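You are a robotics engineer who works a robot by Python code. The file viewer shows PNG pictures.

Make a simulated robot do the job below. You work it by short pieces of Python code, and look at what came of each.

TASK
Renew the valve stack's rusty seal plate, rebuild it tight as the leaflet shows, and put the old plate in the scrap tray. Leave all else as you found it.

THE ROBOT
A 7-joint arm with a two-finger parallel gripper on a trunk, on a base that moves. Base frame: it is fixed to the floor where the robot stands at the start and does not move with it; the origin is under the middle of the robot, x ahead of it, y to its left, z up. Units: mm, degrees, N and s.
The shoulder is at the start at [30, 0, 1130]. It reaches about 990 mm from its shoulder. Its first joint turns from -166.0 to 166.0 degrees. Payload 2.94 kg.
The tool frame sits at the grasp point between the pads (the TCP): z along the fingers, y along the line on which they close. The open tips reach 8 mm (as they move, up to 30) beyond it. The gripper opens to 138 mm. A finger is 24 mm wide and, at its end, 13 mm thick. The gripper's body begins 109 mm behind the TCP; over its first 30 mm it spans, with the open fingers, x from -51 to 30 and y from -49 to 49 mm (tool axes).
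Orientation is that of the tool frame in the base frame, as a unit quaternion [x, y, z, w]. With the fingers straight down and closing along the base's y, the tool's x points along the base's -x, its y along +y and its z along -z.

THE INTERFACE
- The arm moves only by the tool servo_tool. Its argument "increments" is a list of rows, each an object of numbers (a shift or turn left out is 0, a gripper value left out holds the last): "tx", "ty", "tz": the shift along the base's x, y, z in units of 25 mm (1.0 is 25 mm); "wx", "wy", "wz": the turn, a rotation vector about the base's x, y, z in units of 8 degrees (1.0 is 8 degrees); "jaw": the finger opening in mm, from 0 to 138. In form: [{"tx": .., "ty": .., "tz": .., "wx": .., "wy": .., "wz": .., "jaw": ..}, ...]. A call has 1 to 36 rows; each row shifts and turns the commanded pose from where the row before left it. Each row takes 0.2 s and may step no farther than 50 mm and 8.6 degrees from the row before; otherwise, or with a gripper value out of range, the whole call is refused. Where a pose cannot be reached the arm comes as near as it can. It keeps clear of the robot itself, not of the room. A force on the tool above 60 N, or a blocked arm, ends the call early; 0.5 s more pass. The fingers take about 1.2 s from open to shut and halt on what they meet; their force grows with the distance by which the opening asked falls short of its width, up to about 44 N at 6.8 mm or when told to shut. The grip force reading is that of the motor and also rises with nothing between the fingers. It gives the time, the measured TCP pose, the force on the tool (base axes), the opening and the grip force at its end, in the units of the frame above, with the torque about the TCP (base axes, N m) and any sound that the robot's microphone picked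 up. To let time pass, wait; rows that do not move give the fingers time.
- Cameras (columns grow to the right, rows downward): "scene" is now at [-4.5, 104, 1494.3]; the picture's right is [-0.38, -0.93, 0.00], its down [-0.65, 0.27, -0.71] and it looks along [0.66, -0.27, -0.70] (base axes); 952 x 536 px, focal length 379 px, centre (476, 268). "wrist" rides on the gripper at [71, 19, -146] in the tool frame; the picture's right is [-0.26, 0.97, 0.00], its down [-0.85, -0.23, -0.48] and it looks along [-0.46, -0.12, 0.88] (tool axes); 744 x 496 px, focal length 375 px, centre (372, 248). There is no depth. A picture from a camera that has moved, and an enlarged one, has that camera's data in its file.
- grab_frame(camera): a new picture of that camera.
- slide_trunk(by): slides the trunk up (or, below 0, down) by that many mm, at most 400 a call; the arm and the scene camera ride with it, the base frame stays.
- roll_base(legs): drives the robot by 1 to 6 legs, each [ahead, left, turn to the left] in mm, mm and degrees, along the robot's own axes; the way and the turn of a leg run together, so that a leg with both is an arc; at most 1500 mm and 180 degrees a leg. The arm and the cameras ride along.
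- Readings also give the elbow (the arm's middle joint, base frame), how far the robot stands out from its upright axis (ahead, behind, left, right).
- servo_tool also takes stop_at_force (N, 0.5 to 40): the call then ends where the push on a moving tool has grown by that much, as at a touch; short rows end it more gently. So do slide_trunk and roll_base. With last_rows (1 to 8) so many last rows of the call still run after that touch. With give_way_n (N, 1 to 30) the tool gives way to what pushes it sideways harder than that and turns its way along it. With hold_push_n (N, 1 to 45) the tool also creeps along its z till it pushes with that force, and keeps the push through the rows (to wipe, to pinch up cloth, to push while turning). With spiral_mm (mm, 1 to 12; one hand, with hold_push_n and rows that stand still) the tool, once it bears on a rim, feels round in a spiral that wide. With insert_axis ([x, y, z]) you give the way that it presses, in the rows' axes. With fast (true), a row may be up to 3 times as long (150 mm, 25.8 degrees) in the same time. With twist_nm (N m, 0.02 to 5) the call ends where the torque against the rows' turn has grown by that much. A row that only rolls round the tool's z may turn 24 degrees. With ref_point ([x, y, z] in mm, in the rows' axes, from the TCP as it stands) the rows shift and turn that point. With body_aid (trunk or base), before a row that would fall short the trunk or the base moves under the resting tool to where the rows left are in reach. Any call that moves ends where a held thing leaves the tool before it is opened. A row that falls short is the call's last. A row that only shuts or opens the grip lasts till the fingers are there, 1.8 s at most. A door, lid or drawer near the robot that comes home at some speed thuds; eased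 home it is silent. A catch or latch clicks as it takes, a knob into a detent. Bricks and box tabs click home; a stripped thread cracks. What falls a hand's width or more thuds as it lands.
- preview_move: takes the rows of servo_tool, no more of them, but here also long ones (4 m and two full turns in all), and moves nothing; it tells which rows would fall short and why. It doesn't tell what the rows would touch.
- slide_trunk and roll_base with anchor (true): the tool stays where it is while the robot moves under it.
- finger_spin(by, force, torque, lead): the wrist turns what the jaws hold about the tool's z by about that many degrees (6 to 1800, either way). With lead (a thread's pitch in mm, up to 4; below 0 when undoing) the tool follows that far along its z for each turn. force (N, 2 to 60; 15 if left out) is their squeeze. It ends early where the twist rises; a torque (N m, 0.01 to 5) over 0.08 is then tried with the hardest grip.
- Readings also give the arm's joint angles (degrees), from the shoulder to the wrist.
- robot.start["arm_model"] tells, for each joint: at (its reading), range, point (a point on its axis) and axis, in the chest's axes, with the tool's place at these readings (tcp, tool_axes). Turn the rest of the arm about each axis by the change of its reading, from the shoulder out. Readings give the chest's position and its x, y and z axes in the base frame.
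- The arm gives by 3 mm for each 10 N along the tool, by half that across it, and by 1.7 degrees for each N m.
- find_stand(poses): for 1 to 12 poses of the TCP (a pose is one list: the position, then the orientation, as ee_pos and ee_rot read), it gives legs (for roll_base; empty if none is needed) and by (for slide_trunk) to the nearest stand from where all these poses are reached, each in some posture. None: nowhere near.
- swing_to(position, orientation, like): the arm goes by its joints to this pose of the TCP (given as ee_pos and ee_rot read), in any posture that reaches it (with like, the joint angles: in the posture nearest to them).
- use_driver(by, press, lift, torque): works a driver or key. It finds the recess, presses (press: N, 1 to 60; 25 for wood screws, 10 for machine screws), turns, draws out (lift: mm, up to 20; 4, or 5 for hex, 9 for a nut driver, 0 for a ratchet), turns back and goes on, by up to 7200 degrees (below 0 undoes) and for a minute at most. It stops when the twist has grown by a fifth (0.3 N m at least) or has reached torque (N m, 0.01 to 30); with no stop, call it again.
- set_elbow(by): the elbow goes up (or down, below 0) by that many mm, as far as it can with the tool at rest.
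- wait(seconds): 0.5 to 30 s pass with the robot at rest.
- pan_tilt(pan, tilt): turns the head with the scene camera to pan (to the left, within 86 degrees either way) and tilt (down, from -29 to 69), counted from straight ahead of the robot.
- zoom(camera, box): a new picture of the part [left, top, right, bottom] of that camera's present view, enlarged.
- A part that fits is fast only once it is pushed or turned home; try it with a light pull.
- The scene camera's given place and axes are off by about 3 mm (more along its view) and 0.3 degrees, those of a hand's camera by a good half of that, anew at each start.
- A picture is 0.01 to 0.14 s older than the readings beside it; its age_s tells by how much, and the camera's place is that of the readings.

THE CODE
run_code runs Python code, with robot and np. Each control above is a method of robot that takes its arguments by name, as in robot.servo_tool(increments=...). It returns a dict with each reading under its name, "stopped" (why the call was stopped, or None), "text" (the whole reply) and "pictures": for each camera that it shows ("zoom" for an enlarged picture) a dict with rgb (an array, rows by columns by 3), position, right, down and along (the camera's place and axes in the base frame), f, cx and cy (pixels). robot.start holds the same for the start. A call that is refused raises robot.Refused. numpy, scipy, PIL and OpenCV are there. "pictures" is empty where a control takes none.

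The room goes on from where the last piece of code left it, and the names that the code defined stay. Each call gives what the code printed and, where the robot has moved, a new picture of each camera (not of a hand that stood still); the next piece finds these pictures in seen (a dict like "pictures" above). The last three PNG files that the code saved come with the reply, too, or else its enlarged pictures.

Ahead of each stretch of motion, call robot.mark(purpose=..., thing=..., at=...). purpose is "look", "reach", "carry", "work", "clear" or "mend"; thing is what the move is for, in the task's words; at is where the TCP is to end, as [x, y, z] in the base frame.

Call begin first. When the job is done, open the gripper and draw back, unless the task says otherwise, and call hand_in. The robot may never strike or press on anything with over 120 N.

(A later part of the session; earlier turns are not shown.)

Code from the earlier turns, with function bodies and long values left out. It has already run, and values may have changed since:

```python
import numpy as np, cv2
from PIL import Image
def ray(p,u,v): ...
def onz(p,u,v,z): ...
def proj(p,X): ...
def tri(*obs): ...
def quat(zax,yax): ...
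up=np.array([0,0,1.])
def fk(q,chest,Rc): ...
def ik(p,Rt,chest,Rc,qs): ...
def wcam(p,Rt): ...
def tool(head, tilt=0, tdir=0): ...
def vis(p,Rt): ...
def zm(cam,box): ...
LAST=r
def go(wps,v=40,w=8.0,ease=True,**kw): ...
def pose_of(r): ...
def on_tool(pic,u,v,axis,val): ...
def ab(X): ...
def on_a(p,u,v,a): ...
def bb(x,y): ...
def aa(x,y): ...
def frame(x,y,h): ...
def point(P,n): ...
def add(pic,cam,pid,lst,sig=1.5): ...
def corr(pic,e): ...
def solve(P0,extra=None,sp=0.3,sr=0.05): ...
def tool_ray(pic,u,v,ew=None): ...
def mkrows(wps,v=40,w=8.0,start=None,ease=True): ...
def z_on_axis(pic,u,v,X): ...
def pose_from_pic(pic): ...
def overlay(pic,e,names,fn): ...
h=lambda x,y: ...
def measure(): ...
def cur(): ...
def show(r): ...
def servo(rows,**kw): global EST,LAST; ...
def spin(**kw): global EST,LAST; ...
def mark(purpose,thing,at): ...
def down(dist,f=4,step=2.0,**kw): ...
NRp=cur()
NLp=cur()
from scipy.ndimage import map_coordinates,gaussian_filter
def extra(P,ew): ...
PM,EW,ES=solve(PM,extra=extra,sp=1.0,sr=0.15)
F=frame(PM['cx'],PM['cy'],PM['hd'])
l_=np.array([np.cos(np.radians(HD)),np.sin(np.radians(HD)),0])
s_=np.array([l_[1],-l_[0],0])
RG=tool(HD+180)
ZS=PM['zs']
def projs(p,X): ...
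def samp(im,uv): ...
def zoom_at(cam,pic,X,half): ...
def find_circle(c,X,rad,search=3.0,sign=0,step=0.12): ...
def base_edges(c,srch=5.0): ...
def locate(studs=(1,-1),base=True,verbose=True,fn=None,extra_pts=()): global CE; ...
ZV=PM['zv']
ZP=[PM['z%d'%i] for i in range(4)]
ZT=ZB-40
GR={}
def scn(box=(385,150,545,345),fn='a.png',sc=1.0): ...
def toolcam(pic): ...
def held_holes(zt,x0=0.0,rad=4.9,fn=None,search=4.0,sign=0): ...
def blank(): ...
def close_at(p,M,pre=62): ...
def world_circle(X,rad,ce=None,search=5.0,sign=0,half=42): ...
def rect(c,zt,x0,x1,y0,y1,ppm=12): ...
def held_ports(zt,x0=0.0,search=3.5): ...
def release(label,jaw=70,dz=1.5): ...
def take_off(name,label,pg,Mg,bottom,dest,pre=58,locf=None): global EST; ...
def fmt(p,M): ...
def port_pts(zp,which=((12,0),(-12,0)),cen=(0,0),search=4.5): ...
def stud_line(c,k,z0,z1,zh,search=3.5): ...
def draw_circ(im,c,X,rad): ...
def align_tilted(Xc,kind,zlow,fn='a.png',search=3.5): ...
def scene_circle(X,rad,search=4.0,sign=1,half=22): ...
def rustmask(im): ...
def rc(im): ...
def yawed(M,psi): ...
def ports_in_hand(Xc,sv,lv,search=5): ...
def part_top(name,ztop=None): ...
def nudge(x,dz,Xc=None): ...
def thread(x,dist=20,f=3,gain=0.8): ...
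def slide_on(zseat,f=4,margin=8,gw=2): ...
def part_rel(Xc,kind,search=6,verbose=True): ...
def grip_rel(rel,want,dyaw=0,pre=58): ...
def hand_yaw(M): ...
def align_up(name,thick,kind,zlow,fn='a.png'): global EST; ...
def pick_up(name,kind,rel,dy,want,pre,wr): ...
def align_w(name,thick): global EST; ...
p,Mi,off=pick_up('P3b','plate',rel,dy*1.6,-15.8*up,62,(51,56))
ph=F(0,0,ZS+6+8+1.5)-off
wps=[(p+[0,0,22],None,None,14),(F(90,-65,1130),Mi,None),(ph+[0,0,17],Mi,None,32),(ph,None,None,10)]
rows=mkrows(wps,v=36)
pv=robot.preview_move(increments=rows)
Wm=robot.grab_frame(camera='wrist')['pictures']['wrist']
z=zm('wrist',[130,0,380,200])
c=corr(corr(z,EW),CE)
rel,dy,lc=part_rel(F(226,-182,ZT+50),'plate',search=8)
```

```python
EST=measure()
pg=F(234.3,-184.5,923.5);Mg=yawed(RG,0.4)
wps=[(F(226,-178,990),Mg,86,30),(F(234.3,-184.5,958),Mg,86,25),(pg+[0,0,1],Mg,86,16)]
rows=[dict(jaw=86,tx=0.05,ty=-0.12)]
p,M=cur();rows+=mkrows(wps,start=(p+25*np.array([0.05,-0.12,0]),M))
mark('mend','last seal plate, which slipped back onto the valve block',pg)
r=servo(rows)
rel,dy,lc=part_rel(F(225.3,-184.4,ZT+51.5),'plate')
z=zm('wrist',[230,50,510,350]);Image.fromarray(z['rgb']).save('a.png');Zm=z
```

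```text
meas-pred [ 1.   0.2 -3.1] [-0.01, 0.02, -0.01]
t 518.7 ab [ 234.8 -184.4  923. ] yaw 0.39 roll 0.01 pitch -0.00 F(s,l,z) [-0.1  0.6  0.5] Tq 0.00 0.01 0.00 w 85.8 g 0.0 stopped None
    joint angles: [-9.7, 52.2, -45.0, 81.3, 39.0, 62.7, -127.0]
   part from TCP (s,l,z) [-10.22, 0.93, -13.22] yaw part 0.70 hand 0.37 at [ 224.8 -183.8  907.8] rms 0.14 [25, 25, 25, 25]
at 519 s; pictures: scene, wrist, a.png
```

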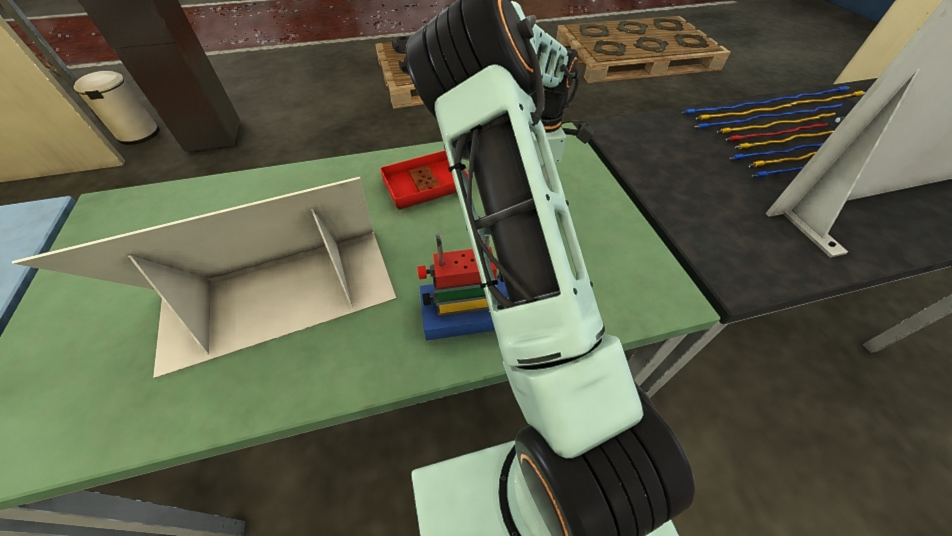

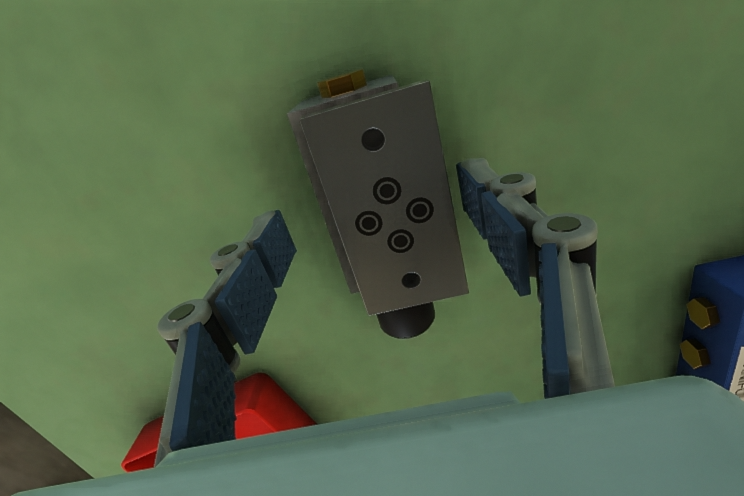

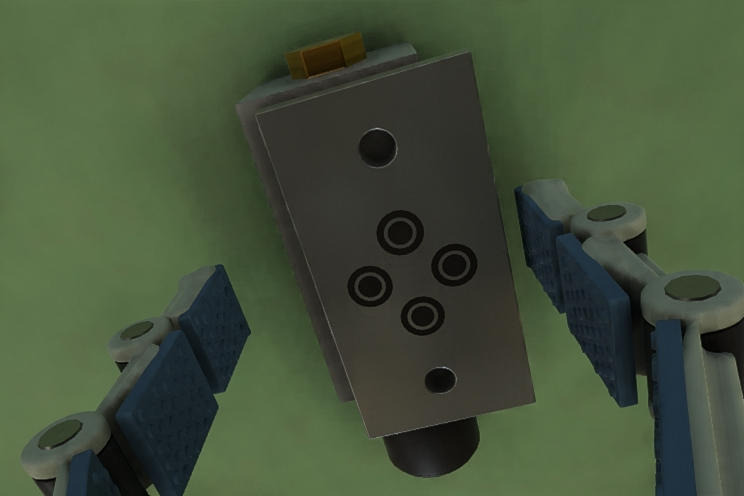

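```python
c=corr(Zm,EW);pp,_=pose_from_pic(Zm)
fe=[(onz(c,*uv,pp[2]-21.2)-pp)@s_ for uv in [(236,105),(346,402)]];print('valve front edge from TCP',fe)
d=(np.mean(fe)-24)*s_+0.9*l_
r=servo([dict(tx=float(d[0]/25),ty=float(d[1]/25),jaw=76),dict(jaw=68),dict(jaw=60),dict(jaw=0),dict()])
rel,dy,lc=part_rel(cur()[0]-13.2*up,'plate',search=4)
p,M=cur();GR['P3b']=dict(at=(p,M),loc=lc,dy=0.0)
Mi=yawed(M,-hand_yaw(M));off=Mi@lc
mark('carry','last seal plate, onto the studs and down to the red module',F(0,0,ZP[3])-off)
r=go([(p+[0,0,22],None,None,8)])
rel,dy,lc2=part_rel(cur()[0]-13.2*up,'plate',search=4);print(lc,lc2)
z=zm('wrist',[230,50,510,350]);Image.fromarray(z['rgb']).save('a.png')
```

```text
valve front edge from TCP [np.float64(22.590794366909993), np.float64(20.98609292031393)]
   meas-pred [-0.4 -0.9  0.8] [-0.01, 0.1, -0.0]
t 520.8 ab [ 232.4 -183.9  923.4] yaw 0.39 roll 0.06 pitch -0.01 F(s,l,z) [-0.7 -0.1  1.1] Tq 0.14 0.11 0.01 w 53.6 g 43.4 stopped None
    joint angles: [-10.0, 51.8, -45.0, 81.8, 38.8, 62.6, -127.0]
   part from TCP (s,l,z) [0.03, -0.35, -14.89] yaw part 0.35 hand 0.38 at [ 232.  -185.   908.6] rms 0.21 [25, 25, 25, 25]
   meas-pred [ 1.5  1.8 -0.5] [0.03, -0.05, 0.0]
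t 521.8 ab [ 233.1 -183.   945.1] yaw 0.39 roll 0.04 pitch 0.01 F(s,l,z) [-0.1 -0.6 -4.1] Tq 0.00 -0.05 0.02 w 53.6 g 42.7 stopped None
    joint angles: [-10.3, 49.9, -45.6, 81.2, 37.2, 64.6, -125.9]
   part from TCP (s,l,z) [0.1, -0.35, -14.82] yaw part 0.43 hand 0.38 at [ 234.1 -182.9  929.3] rms 0.33 [25, 25, 25, 25]
[ 0.3 -0.  14.9] [ 0.4 -0.1 14.8]
at 522 s; pictures: scene, wrist, a.png
```

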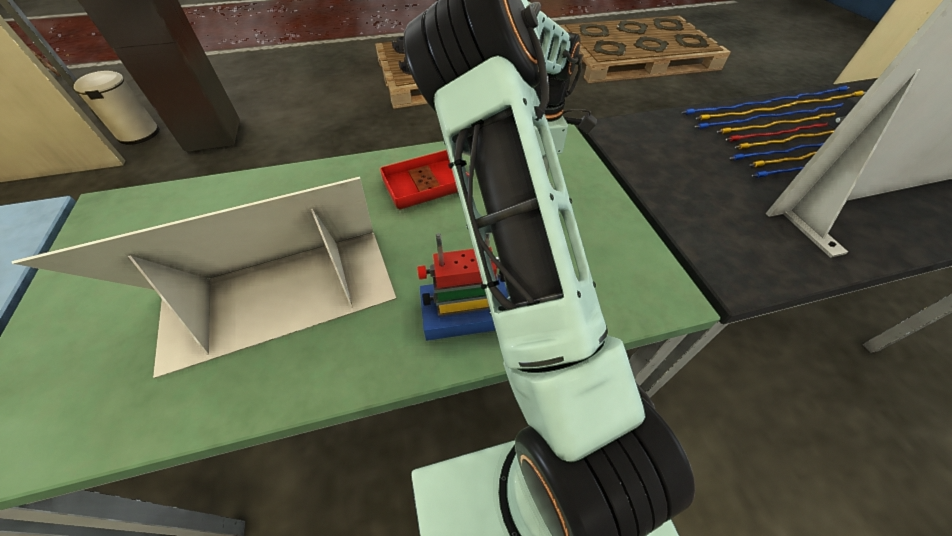

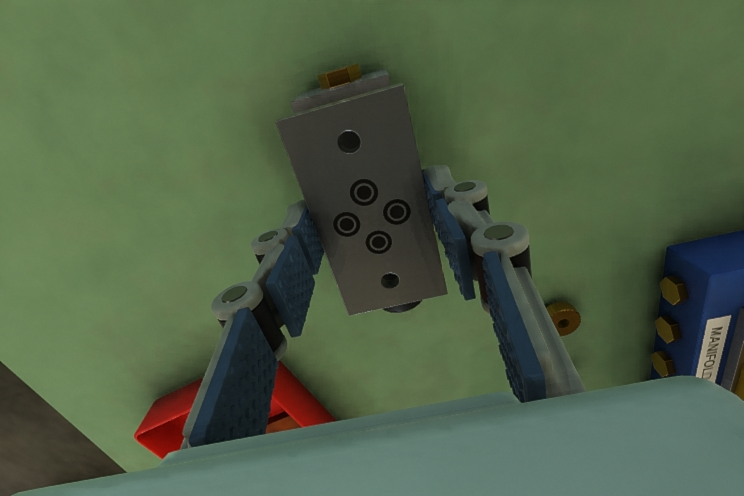

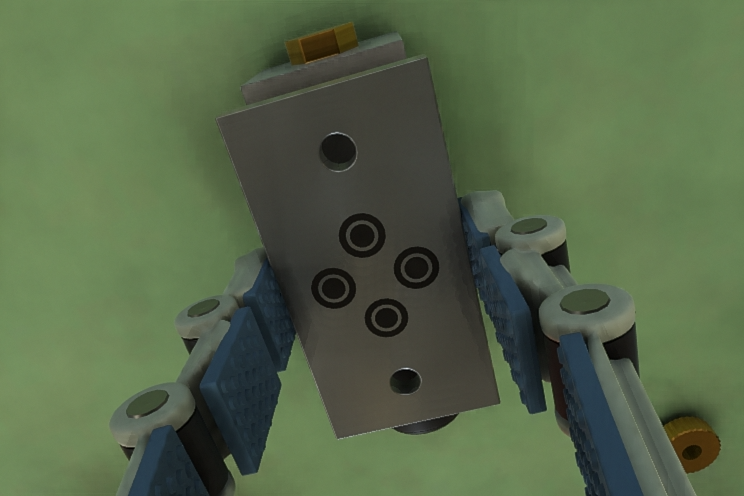

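```python
ph=F(0,0,ZS+6+8+1.5)-off
p,M=cur()
wps=[(p+[0,0,8]+3*l_-3*s_,None,None,10),(F(90,-65,1130),Mi,None),(ph+[0,0,17],Mi,None,22),(ph,None,None,10)]
rows=mkrows(wps,v=22);pv=robot.preview_move(increments=rows);print(len(rows),pv['text'])
r=servo(rows)
if not r['stopped']:
    x,Xt=align_w('P3b',8)
    part_rel(Xt,'plate',search=4)
z=zm('wrist',[300,100,400,170]);Image.fromarray(z['rgb']).resize((372,248)).save('a.png')
```

```text
21 every row is in reach
   meas-pred [ 0.  -0.2  0.4] [-0.05, 0.2, -0.08]
t 526.5 ab [  -0.     0.2 1110.7] yaw -0.04 roll 0.16 pitch -0.03 F(s,l,z) [ 0.1  0.5 -3.1] Tq -0.00 -0.01 0.02 w 53.6 g 42.3 stopped None
    joint angles: [-69.4, -9.5, -58.0, 118.1, -8.6, 67.5, -69.3]
   pic pose  ab [   0.1   -0.5 1110.6] yaw -0.13 roll 0.26 pitch -0.09
   located   ab [   0.2    0.7 1109.2] yaw -0.17 roll 0.27 pitch -0.05 {'R': (45, 0.01), 'L': (0, 0.0), 'rear': (61, 0.0), 'front': (15, 0.03)} []
   wrist: bottom [0.18, 0.3, 1086.3] yaw -0.17 lean 0.21 0.04
   part from TCP (s,l,z) [0.04, -0.31, -14.92] yaw part -0.21 hand -0.13 at [   0.2   -0.8 1095.7] rms 0.21 [25, 24, 25, 24]
at 526 s; pictures: scene, wrist, a.png
```

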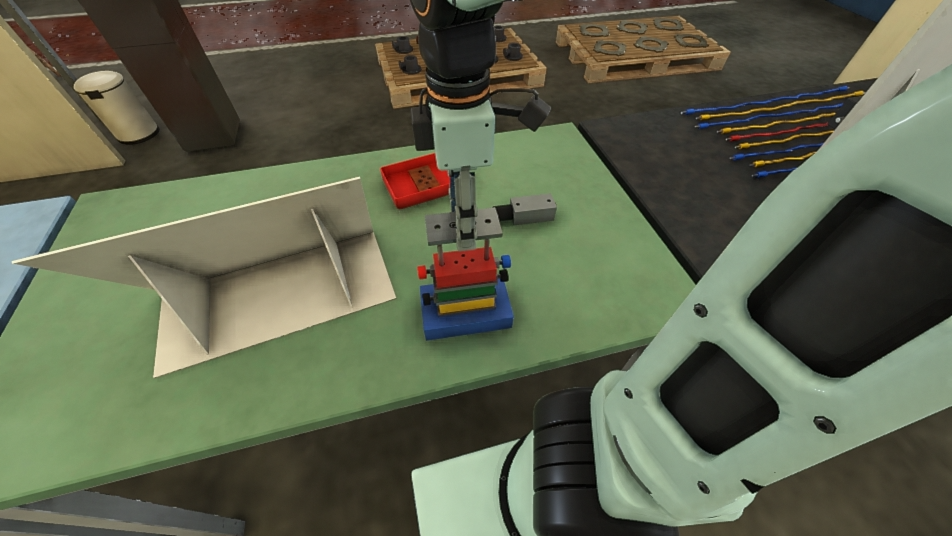

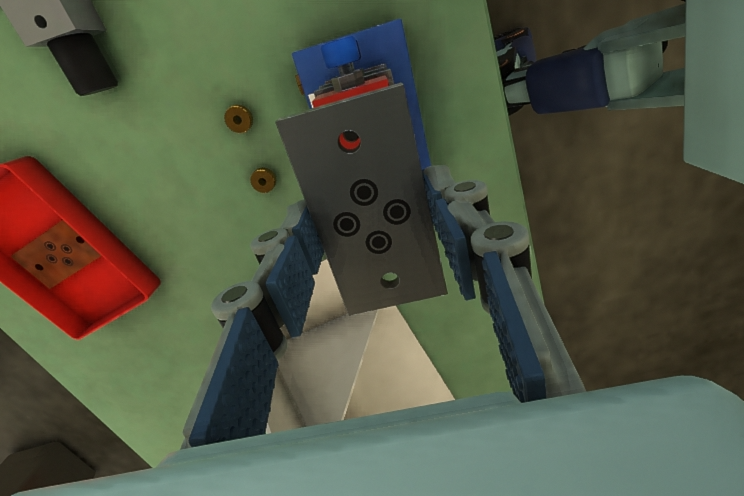

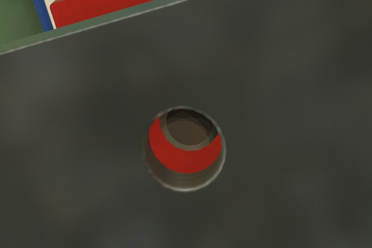

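```python
zs=ZP[3]+14.9+1.5
r=thread(x,dist=22,f=5,gain=0.8)
if not r['stopped']:
    r=slide_on(zs,f=6,margin=7)
print(zs)
loc=locate(studs=(),verbose=False);print('seat',fmt(*loc),'top',(loc[0]+loc[1]@GR['P3b']['loc'])[2],ZP[3])
blank()
```

```text
meas-pred [-0.8  0.7 -0.2] [0.04, -0.05, -0.13]
t 529.2 ab [  -0.3    0.8 1086.6] yaw -0.10 roll 0.25 pitch -0.03 F(s,l,z) [-0.3 -1.7 -2.5] Tq -0.02 0.01 -0.01 w 53.6 g 42.9 stopped None
    joint angles: [-69.3, -6.9, -59.7, 120.9, -6.6, 63.1, -71.5]
t 530.6 ab [  -0.8    0.9 1042.5] yaw -0.17 roll 0.23 pitch -0.09 F(s,l,z) [ 0.4  0.3 -3.7] Tq -0.05 -0.01 -0.01 w 53.6 g 42.6 stopped None
    joint angles: [-68.2, -0.1, -62.5, 125.3, 0.0, 55.0, -78.5]
t 532.4 ab [   0.3    1.1 1035.1] yaw -0.16 roll 0.03 pitch -0.03 F(s,l,z) [-0.2 -0.4 -4. ] Tq 0.03 0.01 -0.01 w 53.6 g 43.4 stopped stopped in row 6: the force on the tool changed by as much as was asked; the commanded pose now lies on the row's line, as far along as the tool got
    joint angles: [-67.6, 1.2, -62.4, 126.1, 1.4, 53.4, -80.0]
    stopped in row 6: the force on the tool changed by as much as was asked; the commanded pose now lies on the row's line, as far along as the tool got
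1035.7203222140247
seat ab [  -0.1    1.5 1033.5] yaw -0.14 roll 0.02 pitch -0.05 top 1018.6385593553244 1019.3203222140246
at 532 s; pictures: scene, wrist
```

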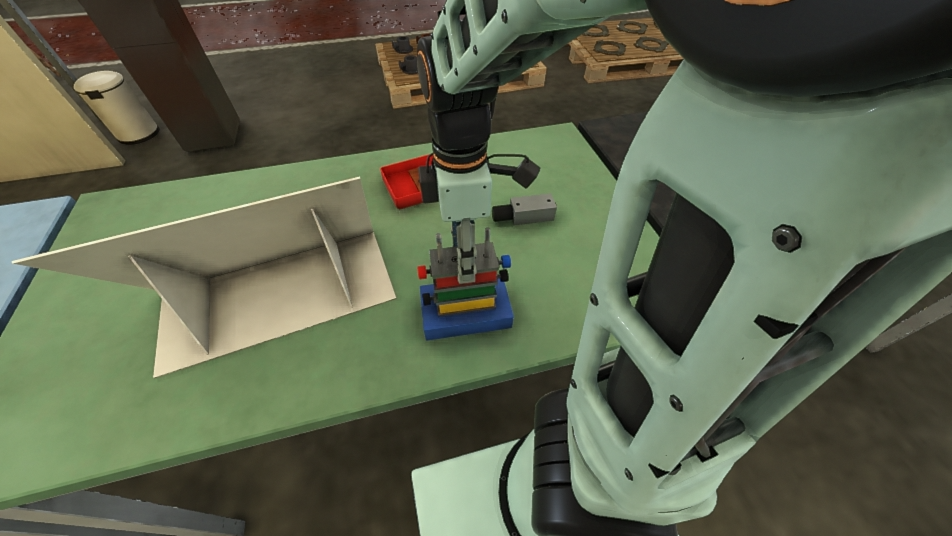

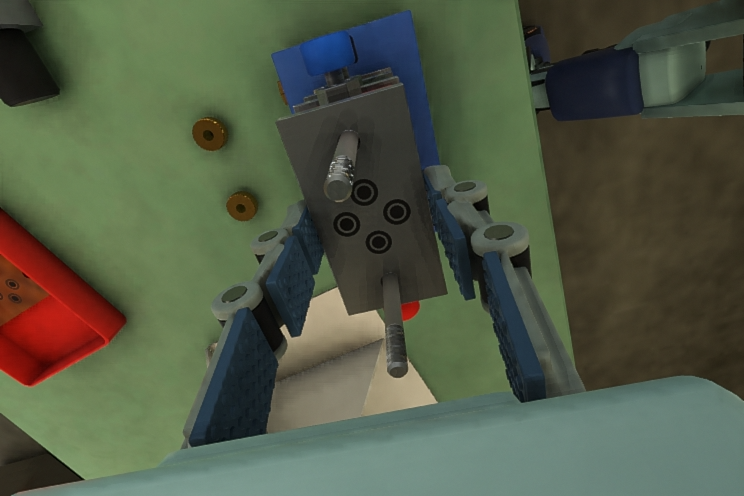

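```python
EST=loc
release('last seal plate',jaw=68,dz=0.7)
pg=F(233.3,-178.5,899)
wps=[(F(0,0,1074),RG,68,22),(F(85,-4,1080),RG,68),(F(224,-168,985),RG,68),(F(233.3,-178.5,948),RG,68,30),(pg+[0,0,1],RG,68,20)]
rows=mkrows(wps);pv=robot.preview_move(increments=rows);print(len(rows),pv['text'])
mark('reach','grey valve block',pg)
r=servo(rows);print(ab(np.array(LAST['elbow'])))
rel,dy,lc=part_rel(F(233.3,-190.5,ZT+43.5),'valve');blank()
```

```text
meas-pred [-0.9 -1.5  2.3] [0.0, 0.04, 0.01]
t 533.0 ab [  -0.5    0.7 1034. ] yaw -0.13 roll 0.04 pitch -0.05 F(s,l,z) [ 0.5 -0.4  0.2] Tq 0.02 0.02 0.01 w 67.8 g 0.1 stopped None
    joint angles: [-67.7, 1.0, -62.3, 126.3, 1.2, 53.4, -79.7]
15 every row is in reach
   meas-pred [1.8 1.1 0. ] [-0.05, 0.02, 0.46]
t 536.4 ab [ 234.2 -177.9  900. ] yaw 0.23 roll 0.01 pitch -0.03 F(s,l,z) [ 0.3 -0.5 -0.2] Tq 0.02 0.01 -0.03 w 67.8 g 0.0 stopped None
    joint angles: [-10.0, 53.4, -43.6, 82.4, 39.6, 60.3, -126.9]
[ -33.4   -5.1 1323.2]
   part from TCP (s,l,z) [-0.06, -12.6, -0.47] yaw part 0.17 hand 0.47 at [ 235.1 -190.5  899.1] rms 0.17 [24, 25]
at 536 s; pictures: scene, wrist
```

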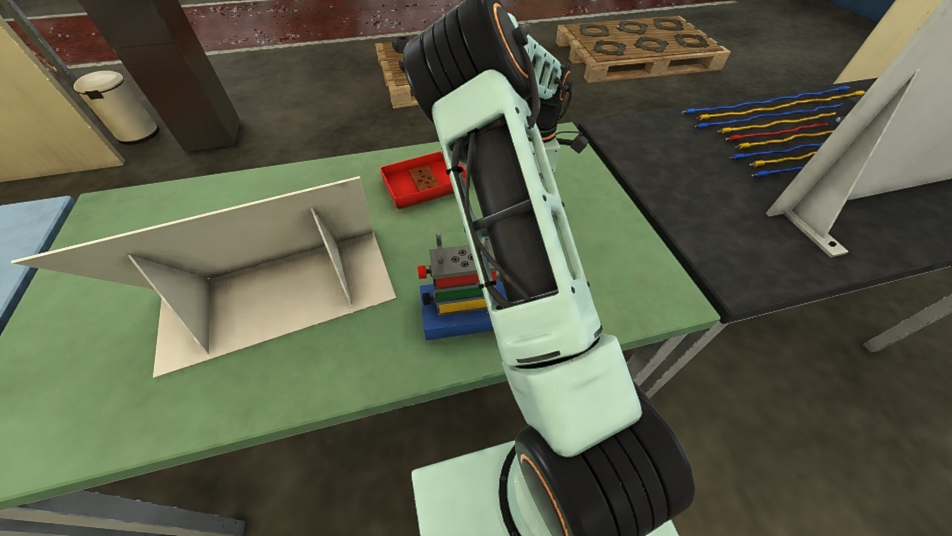

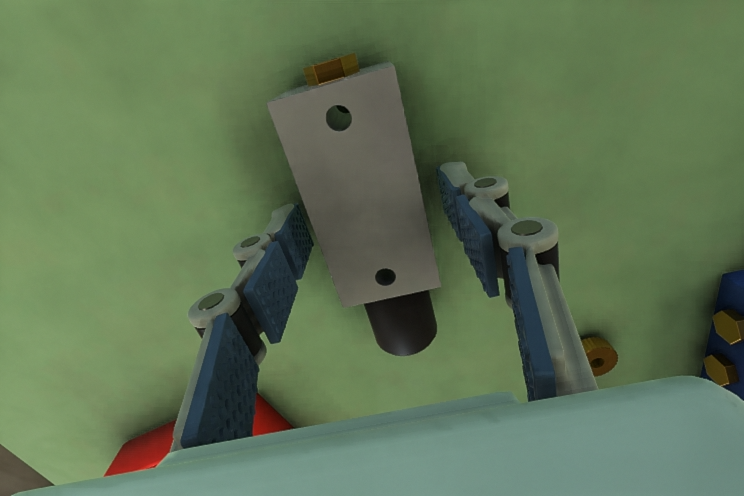

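```python
p,Mi,off=pick_up('valve2','valve',rel,dy,-12.5*l_-0.3*up,58,(45,50))
ph=F(0,0,ZS+6+42+2)-off
wps=[(p+[0,0,20],None,None,8),(F(90,-55,1143),Mi,None),(ph+[0,0,12],Mi,None,22),(ph,None,None,10)]
rows=mkrows(wps,v=24);pv=robot.preview_move(increments=rows);print(len(rows),pv['text'])
assert 'every row' in pv['text']
mark('carry','grey valve block, onto the studs and down',F(0,0,ZV)-off)
r=servo(rows)
if not r['stopped']:
    rel,dy,lc=part_rel(part_top('valve2'),'valve',search=4);GR['valve2']['loc']=lc
    x,Xt=align_up('valve2',42,'valve',1028)
```

```text
meas-pred [ 0.3 -0.2  0.5] [-0.05, -0.02, -0.14]
t 537.5 ab [ 234.3 -178.1  900.1] yaw 0.01 roll -0.00 pitch -0.05 F(s,l,z) [0.3 0.1 0.8] Tq 0.16 0.20 -0.01 w 47.8 g 42.7 stopped None
    joint angles: [-9.9, 53.3, -43.7, 82.4, 39.6, 60.3, -126.6]
   part from TCP (s,l,z) [0.12, -11.56, -0.95] yaw part 0.05 hand -0.10 at [ 234.4 -190.2  899. ] rms 0.11 [25, 25]
23 every row is in reach
   meas-pred [ 0.2 -0.1  1.2] [-0.01, 0.07, -0.08]
t 542.6 ab [  -0.    11.5 1131.7] yaw -0.04 roll 0.03 pitch -0.06 F(s,l,z) [  0.7   0.4 -12.5] Tq -0.03 0.01 0.03 w 47.8 g 43.3 stopped None
    joint angles: [-68.7, -10.3, -54.7, 115.4, -8.9, 70.8, -67.1]
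   part from TCP (s,l,z) [0.09, -11.57, -0.96] yaw part -0.00 hand -0.13 at [  -0.1   -0.8 1131.1] rms 0.07 [25, 25]
   wrist: bottom [-0.24, 0.26, 1087.1] yaw -0.04 lean 0.05 -0.01
   scene hole 1 d -0.45 (wrist says 0.25) score 25 at [   1.2   36.1 1129.1]
   scene hole -1 d -0.55 (wrist says 0.20) score 25 at [   1.3  -36.6 1129.1]
   offset [-0.24, -0.03, -0.04]
at 543 s; pictures: scene, wrist, a.png
```

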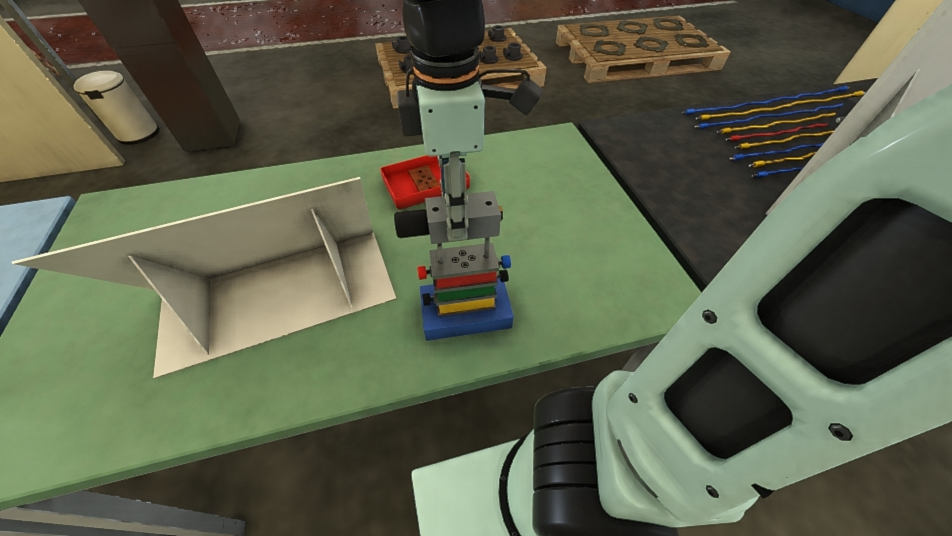

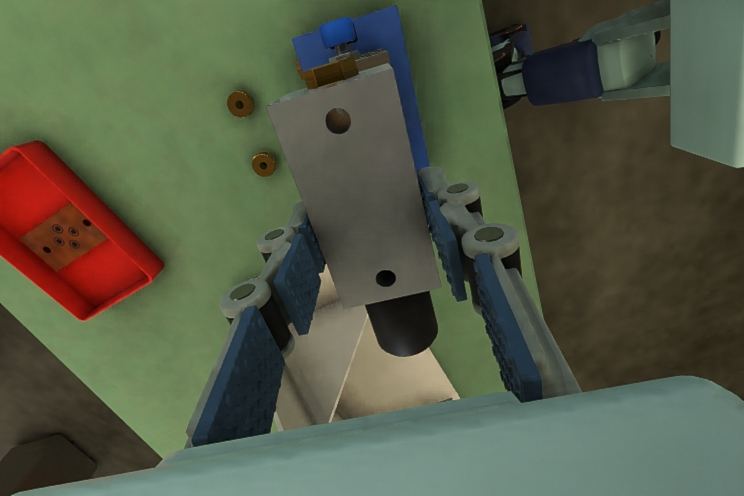

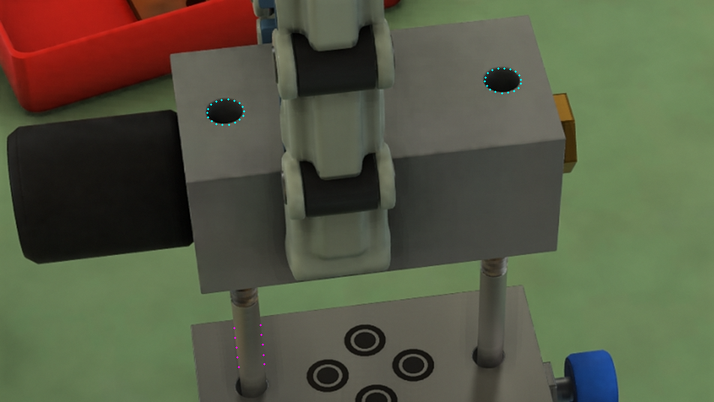

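```python
zs=ZV+1.0+1.5
r=thread(x,dist=24,f=5,gain=0.8)
if not r['stopped']:
    r=slide_on(zs,f=10,margin=7)
print(zs)
loc=locate(verbose=True);print('seat',fmt(*loc),'top',(loc[0]+loc[1]@GR['valve2']['loc'])[2],ZV)
NRx=world_circle(F(*ab(NRp[0])[:2],ZT+13.5),4.0,CE,search=5,sign=1);NLx=world_circle(F(*ab(NLp[0])[:2],ZT+13.5),4.0,CE,search=5,sign=1)
blank()
```

```text
meas-pred [ 1.1 -0.5  0.7] [-0.06, -0.04, 0.01]
t 545.7 ab [   0.5   11.6 1105.9] yaw -0.08 roll 0.03 pitch -0.07 F(s,l,z) [  0.1  -0.2 -12.2] Tq -0.04 0.01 0.04 w 47.8 g 42.9 stopped None
    joint angles: [-68.4, -8.0, -56.2, 118.5, -7.3, 66.2, -69.0]
t 546.8 ab [   0.6   12.4 1072.4] yaw -0.03 roll 0.03 pitch -0.16 F(s,l,z) [ -0.6  -0.6 -11.1] Tq -0.06 0.01 0.04 w 47.8 g 43.2 stopped None
    joint angles: [-67.9, -4.0, -58.2, 122.3, -3.9, 59.9, -72.7]
t 548.9 ab [  -0.4   11.7 1062.8] yaw -0.00 roll -0.06 pitch 0.04 F(s,l,z) [-0.6 -0.2 -9.5] Tq -0.02 -0.03 0.00 w 47.8 g 42.7 stopped stopped in row 7: the force on the tool changed by as much as was asked; the commanded pose now lies on the row's line, as far along as the tool got
    joint angles: [-67.5, -2.9, -58.4, 123.3, -2.9, 58.2, -73.8]
    stopped in row 7: the force on the tool changed by as much as was asked; the commanded pose now lies on the row's line, as far along as the tool got
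1063.6813141176224
   stud 1 off [-0.1 -0.5] score 12.4
   stud -1 off [-0.2 -1.2] score 9.8
   pic pose  ab [  -0.4   11.2 1062.6] yaw -0.01 roll -0.10 pitch -0.00
   base only ab [  -0.2   12.3 1061.2] yaw -0.06 roll -0.09 pitch 0.03
   located   ab [  -0.1   12.5 1061.5] yaw -0.05 roll -0.06 pitch -0.02 {'R': (14, -0.02), 'L': (0, 0.0), 'rear': (59, 0.04), 'front': (13, 0.15)} [0.02, -0.02, -0.04, 0.01]
seat ab [  -0.1   12.5 1061.5] yaw -0.05 roll -0.06 pitch -0.02 top 1060.5715975808325 1061.1813141176224
   circle [124.1 -39.7 870.3] score 12.6
   circle [125.6  25.1 870.3] score 12.6
at 549 s; pictures: scene, wrist
```

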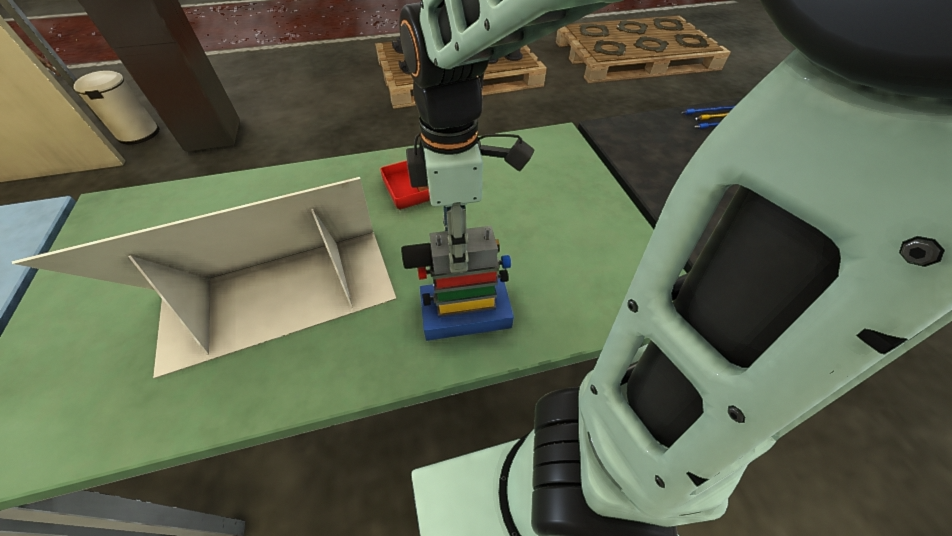

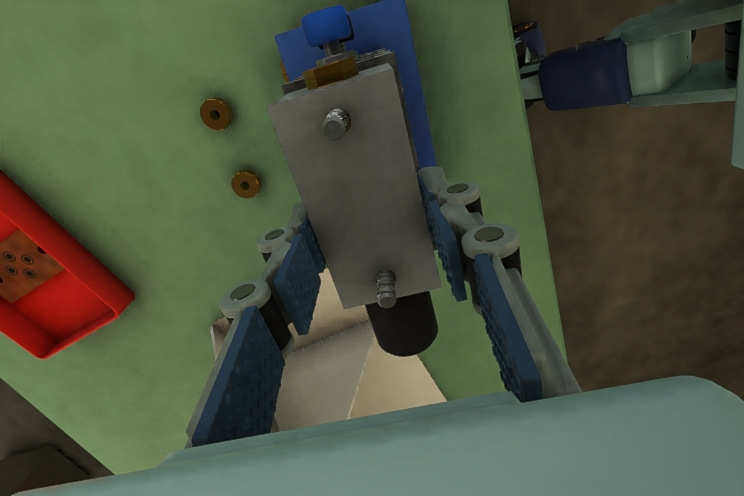

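```python
EST=loc
release('grey valve block',jaw=64,dz=2.5)
pg=F(124.1,-39.7,890)
wps=[(F(0,10,1112),RG,64,22),(F(75,-5,1118),RG,44),(F(120,-36,1030),RG,44),(F(124.1,-39.7,930),RG,44),(pg+[0,0,4],RG,44,18)]
rows=mkrows(wps);pv=robot.preview_move(increments=rows);print(len(rows),pv['text'])
mark('reach','right thumb nut on the table',pg)
r=servo(rows);print(ab(np.array(LAST['elbow'])))
def nut_in_tool(zt,fn='a.png',search=4):
    W=robot.grab_frame(camera='wrist')['pictures']['wrist'];z=toolcam(zoom_at('wrist',toolcam(W),np.array([0,0,zt]),45))
    uv,X,sc=find_circle(z,np.array([0,0,zt]),4.05,search=search,sign=1,step=0.2)
    im=z['rgb'].copy();draw_circ(im,z,X,4.05)
    # outer radius across the picture, where the rim is a plain silhouette
    g=gaussian_filter(z['rgb'].astype(float),(.7,.7,0));rs=np.arange(11,15.5,.05);out=[]
    for th in np.radians(np.arange(150,236,3)):
        col=samp(g,projs(z,X+rs[:,None]*np.array([np.cos(th),np.sin(th),0])));d=np.linalg.norm(col[4:]-col[:-4],axis=1);out.append(rs[np.argmax(d)+2])
    ro=np.mean(out);draw_circ(im,z,X,ro)
    print('   nut centre in tool',np.round(X,2).tolist(),'score %.0f'%sc,'outer r %.2f'%ro)
    Image.fromarray(im).resize((496,331),Image.LANCZOS).save(fn);return X
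Xn_=nut_in_tool(23)
```

```text
meas-pred [-1.1  0.4  1.7] [0.11, -0.02, 0.07]
t 549.7 ab [  -0.6   12.7 1059.9] yaw -0.02 roll -0.07 pitch 0.04 F(s,l,z) [-0.3 -0.6  0.6] Tq -0.04 0.01 0.00 w 64.6 g 0.1 stopped None
    joint angles: [-67.4, -2.5, -58.5, 123.7, -2.4, 57.6, -74.2]
13 every row is in reach
   meas-pred [ 1.9  0.5 -0.3] [0.0, 0.06, -0.0]
t 552.6 ab [125.1 -39.5 893.9] yaw -0.00 roll 0.03 pitch 0.00 F(s,l,z) [-0.6 -0.7 -0.6] Tq -0.01 0.00 -0.01 w 44.3 g 0.1 stopped None
    joint angles: [-32.1, 39.6, -44.1, 110.6, 38.3, 45.8, -118.0]
[-119.1   65.5 1392.8]
   nut centre in tool [0.02, 1.82, 23.0] score 10 outer r 12.68
at 553 s; pictures: scene, wrist, a.png
```

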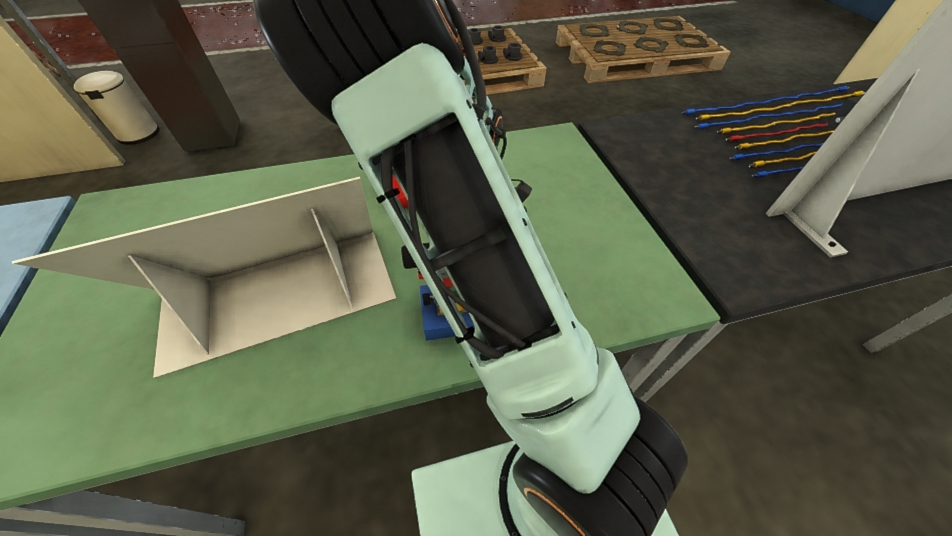

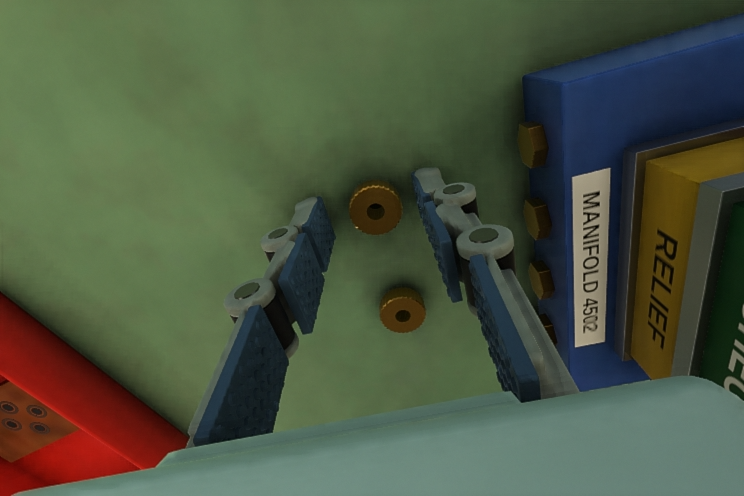

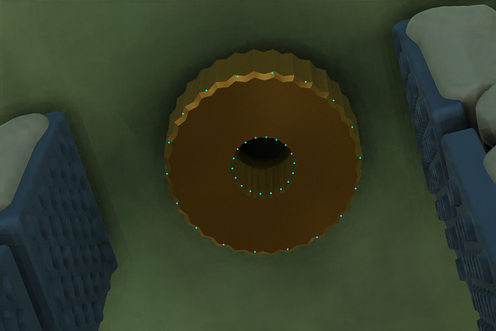

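```python
def grip_nut(X,zt):
    p,M=cur();tgt=p+M@np.array([X[0]+0.4,X[1],zt-1-19.3])
    r=servo(mkrows([(tgt,M,34)],v=3,ease=False)+[dict(jaw=0),dict()])
    assert 23<r['width']<27
    return nut_in_tool(19.3)
def carry_nut(Xh,k,label):
    p,M=cur();ph=F(0,36*k,ZS+4+13.3+1.5)-M@Xh
    a0,b0=ab(p)[:2]
    wps=[(p+[0,0,18],None,None,9),(F(a0-10,b0,1030),RG,None),(F(80,(b0+36*k)/2,1126),RG,None),(ph+[0,0,8],RG,None,24),(ph,None,None,8)]
    rows=mkrows(wps,v=30);pv=robot.preview_move(increments=rows);print(len(rows),pv['text'])
    assert 'every row' in pv['text']
    mark('carry',label,F(0,36*k,1100))
    return servo(rows)
def nut_offset(Xh,k,studs):
    global EST
    loc=locate(studs=studs);EST=loc;p,M=loc;Xb=p+M@(Xh+[0,0,13.3]);o=ab(Xb)-[0,36.1*k,ZS];print('   nut bottom from stud tip',np.round(o,2).tolist());return o
XhR=grip_nut(Xn_,23)
r=carry_nut(XhR,-1,'right thumb nut, onto its stud')
if not r['stopped']:
    XhR=nut_in_tool(19.3)
    o=nut_offset(XhR,-1,(1,))
    z=scn((445,195,535,260),fn='b.png',sc=0.7)
```

```text
meas-pred [ 0.6 -1.   0. ] [-0.03, 0.03, -0.03]
t 554.3 ab [123.5 -40.4 891.2] yaw -0.01 roll 0.04 pitch -0.02 F(s,l,z) [-0.1  0.2 -0.1] Tq -0.01 0.00 -0.04 w 26.1 g 43.2 stopped None
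    joint angles: [-32.0, 39.4, -43.8, 111.2, 38.4, 45.1, -118.3]
   nut centre in tool [-0.11, 0.02, 19.3] score 9 outer r 12.56
15 every row is in reach
   meas-pred [-1.2 -1.2  0.1] [-0.04, 0.09, 0.03]
t 557.8 ab [  -0.6  -36.7 1118.2] yaw 0.01 roll 0.05 pitch -0.02 F(s,l,z) [ 0.   0.9 -0.2] Tq 0.00 0.01 0.01 w 26.1 g 43.4 stopped None
    joint angles: [-64.8, -12.7, -57.6, 118.5, -11.4, 68.9, -72.4]
   nut centre in tool [-1.2, -3.64, 19.3] score 2 outer r 12.41
   stud 1 off [ 0.4 -0.5] score 12.9
   pic pose  ab [  -1.   -37.8 1118. ] yaw 0.03 roll 0.07 pitch -0.04
   base only ab [  -1.1  -37.9 1115.9] yaw -0.02 roll 0.09 pitch -0.05
   located   ab [  -1.3  -35.8 1115.9] yaw -0.01 roll 0.06 pitch -0.01 {'R': (0, 0.0), 'L': (0, 0.0), 'rear': (56, 0.04), 'front': (13, 0.09)} [0.0, -0.01]
   nut bottom from stud tip [2.35, 1.51, 3.23]
at 558 s; pictures: scene, wrist, a.png, b.png
```

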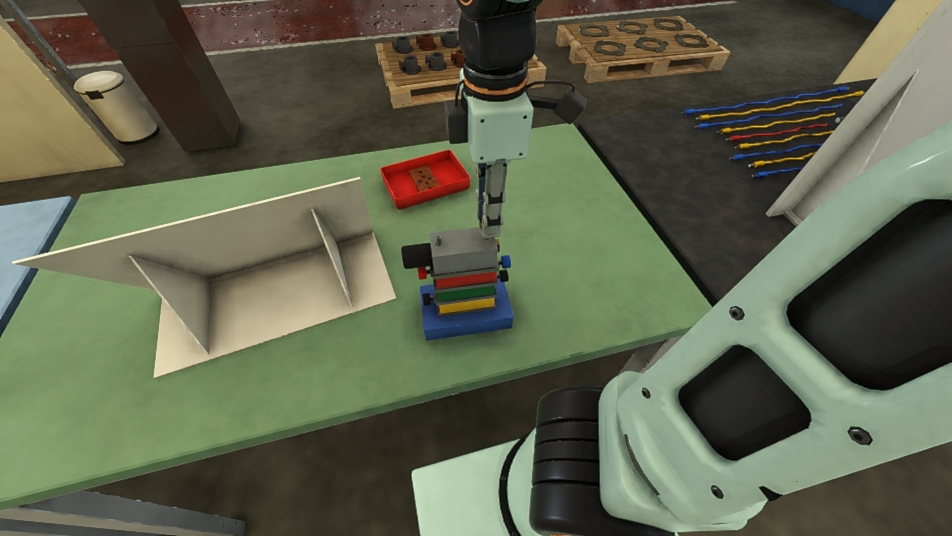

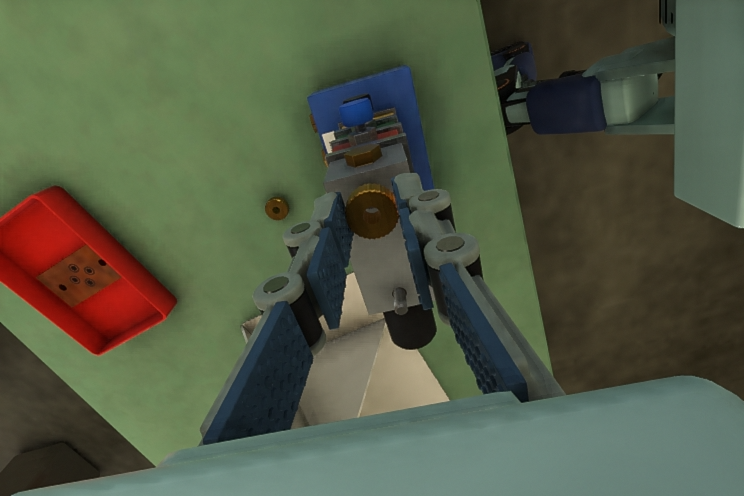

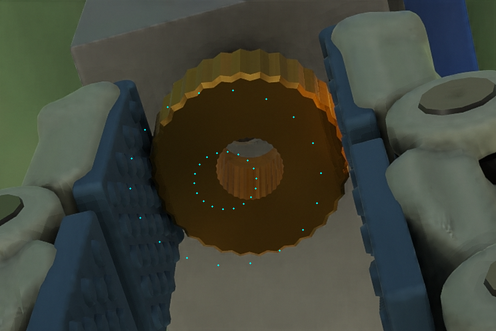

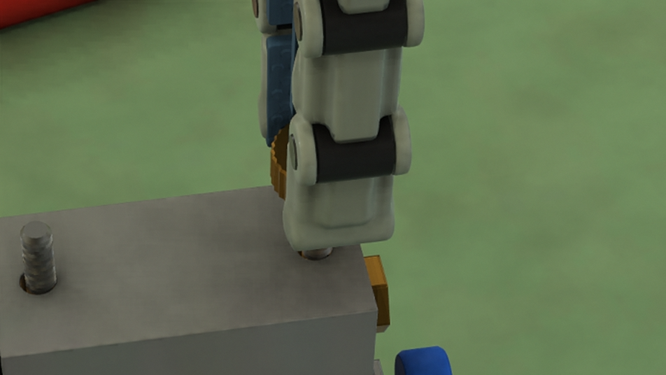

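```python
_be=base_edges
def base_edges(c,srch=5.0):
    out=_be(c,srch);cam=ab(c['position']);hb=PM['hb']
    if cam[1]<=-hb-8:
        im=gaussian_filter(c['rgb'].astype(float),(0.7,0.7,0));H,W=im.shape[:2];t=np.arange(-srch,srch+.01,0.1)
        for a in np.arange(-40,41,2.):
            X=F(a,-hb,ZT+1);n=-l_;uv=projs(c,X+t[:,None]*n)
            if uv.min()<1 or uv[:,0].max()>W-2 or uv[:,1].max()>H-2: continue
            col=samp(im,uv);g=col[:,2]-col[:,1]
            if not(g[:8].mean()>10 and g[-8:].mean()<-10): continue
            i=np.argmax(g<0)
            if i<9 or i>len(t)-9: continue
            mid=(g[i-9:i-6].mean()+g[i+6:i+9].mean())/2;j=np.argmax(g<mid)
            if j: out.append((c,proj(c,X+(t[j-1]+0.1*(g[j-1]-mid)/(g[j-1]-g[j]))*n),X,n,'R'))
    return out
def nut_in_tool(zt,fn='a.png',search=4):
    W=robot.grab_frame(camera='wrist')['pictures']['wrist'];z=toolcam(zoom_at('wrist',toolcam(W),np.array([0,0,zt]),45))
    uv,X,sc=find_circle(z,np.array([0,0,zt]),4.1,search=search,sign=0,step=0.2)
    im=z['rgb'].copy();draw_circ(im,z,X,4.1);draw_circ(im,z,X,12.8)
    print('   nut centre in tool',np.round(X,2).tolist(),'score %.0f'%sc)
    Image.fromarray(im).resize((496,331),Image.LANCZOS).save(fn);return X
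XhR=nut_in_tool(19.3,search=2)
o=nut_offset(XhR,-1,(1,))
zs_=corr(zm('scene',[425,195,515,255]),ES);Image.fromarray(zs_['rgb']).save('b.png');Zs=zs_
```

```text
nut centre in tool [-0.58, 0.11, 19.3] score 15
   stud 1 off [ 0.4 -0.5] score 13.0
   pic pose  ab [  -1.   -37.8 1118. ] yaw 0.03 roll 0.07 pitch -0.04
   base only ab [  -1.1  -36.5 1115.8] yaw -0.02 roll 0.09 pitch -0.00
   located   ab [  -1.3  -36.2 1116.5] yaw -0.03 roll 0.04 pitch -0.07 {'R': (41, -0.02), 'L': (0, 0.0), 'rear': (56, 0.06), 'front': (13, 0.19)} [0.0, -0.03]
   nut bottom from stud tip [-1.45, 0.46, 3.83]
at 558 s; pictures: a.png, b.png
```

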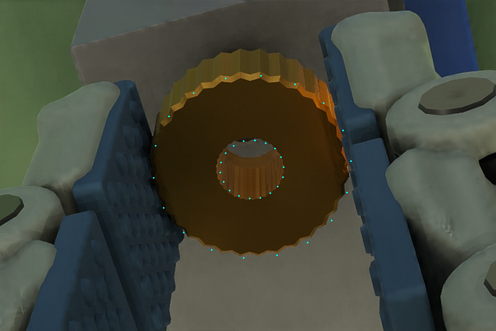

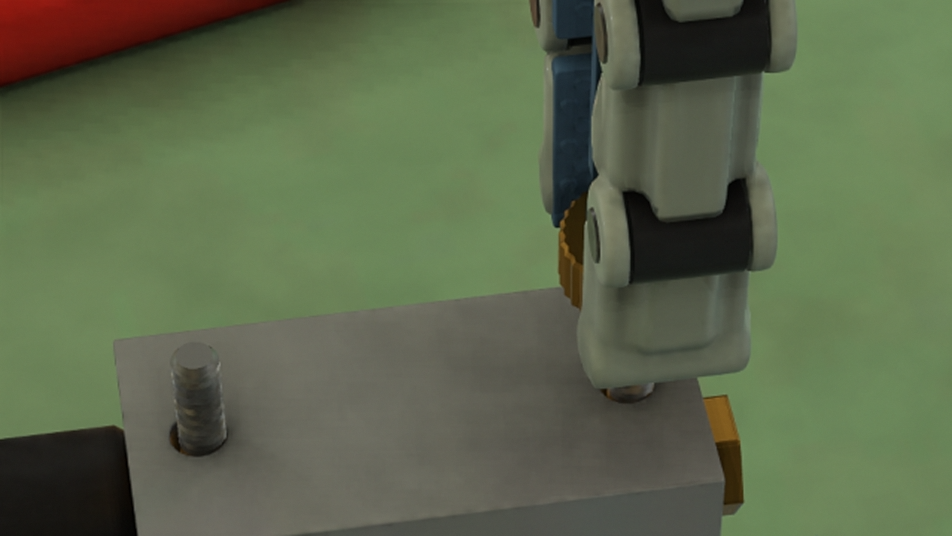

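```python
def side(c,uv,X):
    o_,d=ray(c,*uv);v=X-o_;v[2]=0;v/=np.linalg.norm(v);n=np.array([-v[1],v[0],0]);Y=o_+d*((X-o_)@v)/(d@v);return (Y-X)@n,n,Y[2]
eL=side(Zs,(195,356),F(0,36.1,ZS));eN=side(Zs,(558.5,260),F(0,-36.1,1093));print(eL,eN)
dn=eN[0]-12.85-eL[0]*0.5;print('scene offset',dn,'wrist',(o[0]*s_+o[1]*l_)@eN[1])
db=np.clip(dn-(o[0]*s_+o[1]*l_)@eN[1],-0.8,0.8)
xo=np.array([o[0],o[1]+0.5*db,0]);print(xo)
nudge(xo,-1.5)
o=nut_offset(XhR,-1,(1,));o[1]+=0.5*db
blank()
```

```text
(np.float64(-0.09501861892951392), array([0.5, 0.9, 0. ]), np.float64(1080.3899234457115)) (np.float64(12.391949656371475), array([0.6, 0.8, 0. ]), np.float64(1089.85122384503))
scene offset -0.41054103416376786 wrist 0.13910236682355345
[-1.5  0.2  0. ]
   meas-pred [-0.2 -0.7  2.2] [0.08, -0.03, 0.07]
t 558.5 ab [   0.   -36.7 1116.1] yaw 0.00 roll 0.02 pitch -0.03 F(s,l,z) [-0.4  0.8 -1.3] Tq 0.01 -0.03 0.02 w 26.1 g 43.9 stopped None
    joint angles: [-65.0, -12.2, -58.0, 118.2, -11.0, 68.8, -72.9]
   stud 1 off [-0.6 -1.2] score 13.3
   pic pose  ab [  -0.1  -37.4 1117. ] yaw 0.05 roll -0.03 pitch -0.01
   base only ab [   0.3  -36.  1115.5] yaw 0.00 roll -0.03 pitch 0.03
   located   ab [   0.5  -35.7 1116.4] yaw -0.04 roll 0.01 pitch -0.04 {'R': (41, -0.02), 'L': (0, 0.0), 'rear': (56, 0.05), 'front': (15, 0.22)} [-0.02, -0.02]
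   nut bottom from stud tip [0.37, 0.95, 3.71]
at 559 s; pictures: scene, wrist
```

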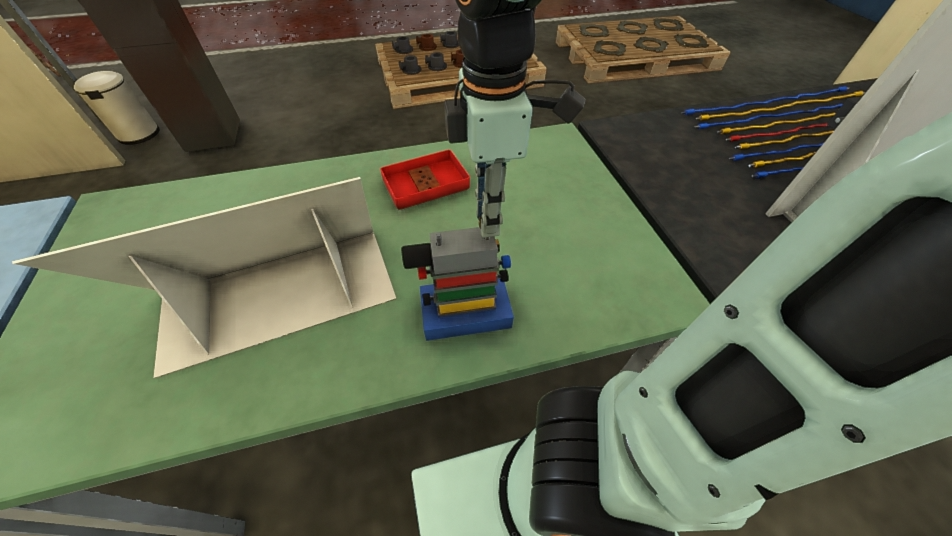

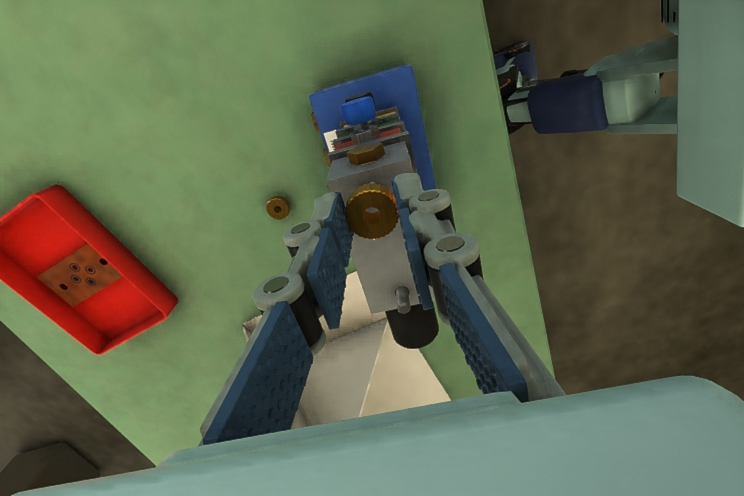

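```python
r=thread(np.array([o[0],o[1],0]),dist=22,f=5,gain=0.9)
o2=nut_offset(XhR,-1,(1,))
z=zm('wrist',[310,160,440,260]);Image.fromarray(z['rgb']).resize((496,331),Image.LANCZOS).save('a.png')
```

```text
t 561.2 ab [   0.2  -36.6 1100.6] yaw 0.09 roll 0.03 pitch 0.21 F(s,l,z) [ 0.6  2.9 -0.1] Tq 0.10 0.00 0.02 w 26.1 g 43.0 stopped stopped in row 11: the force on the tool changed by as much as was asked; the commanded pose now lies on the row's line, as far along as the tool got
    joint angles: [-64.9, -10.9, -59.3, 120.4, -10.0, 65.6, -74.3]
    stopped in row 11: the force on the tool changed by as much as was asked; the commanded pose now lies on the row's line, as far along as the tool got
   stud 1 off [0.3 0.9] score 9.9
   pic pose  ab [  -0.1  -36.7 1100.7] yaw 0.05 roll -0.02 pitch 0.21
   base only ab [  -0.3  -36.5 1098.5] yaw 0.02 roll 0.01 pitch 0.21
   located   ab [  -0.3  -36.3 1099.2] yaw -0.01 roll 0.01 pitch 0.15 {'R': (41, -0.02), 'L': (0, 0.0), 'rear': (53, 0.06), 'front': (14, 0.2)} [-0.01, -0.02]
   nut bottom from stud tip [-0.37, 0.46, -13.5]
at 561 s; pictures: scene, wrist, a.png
```

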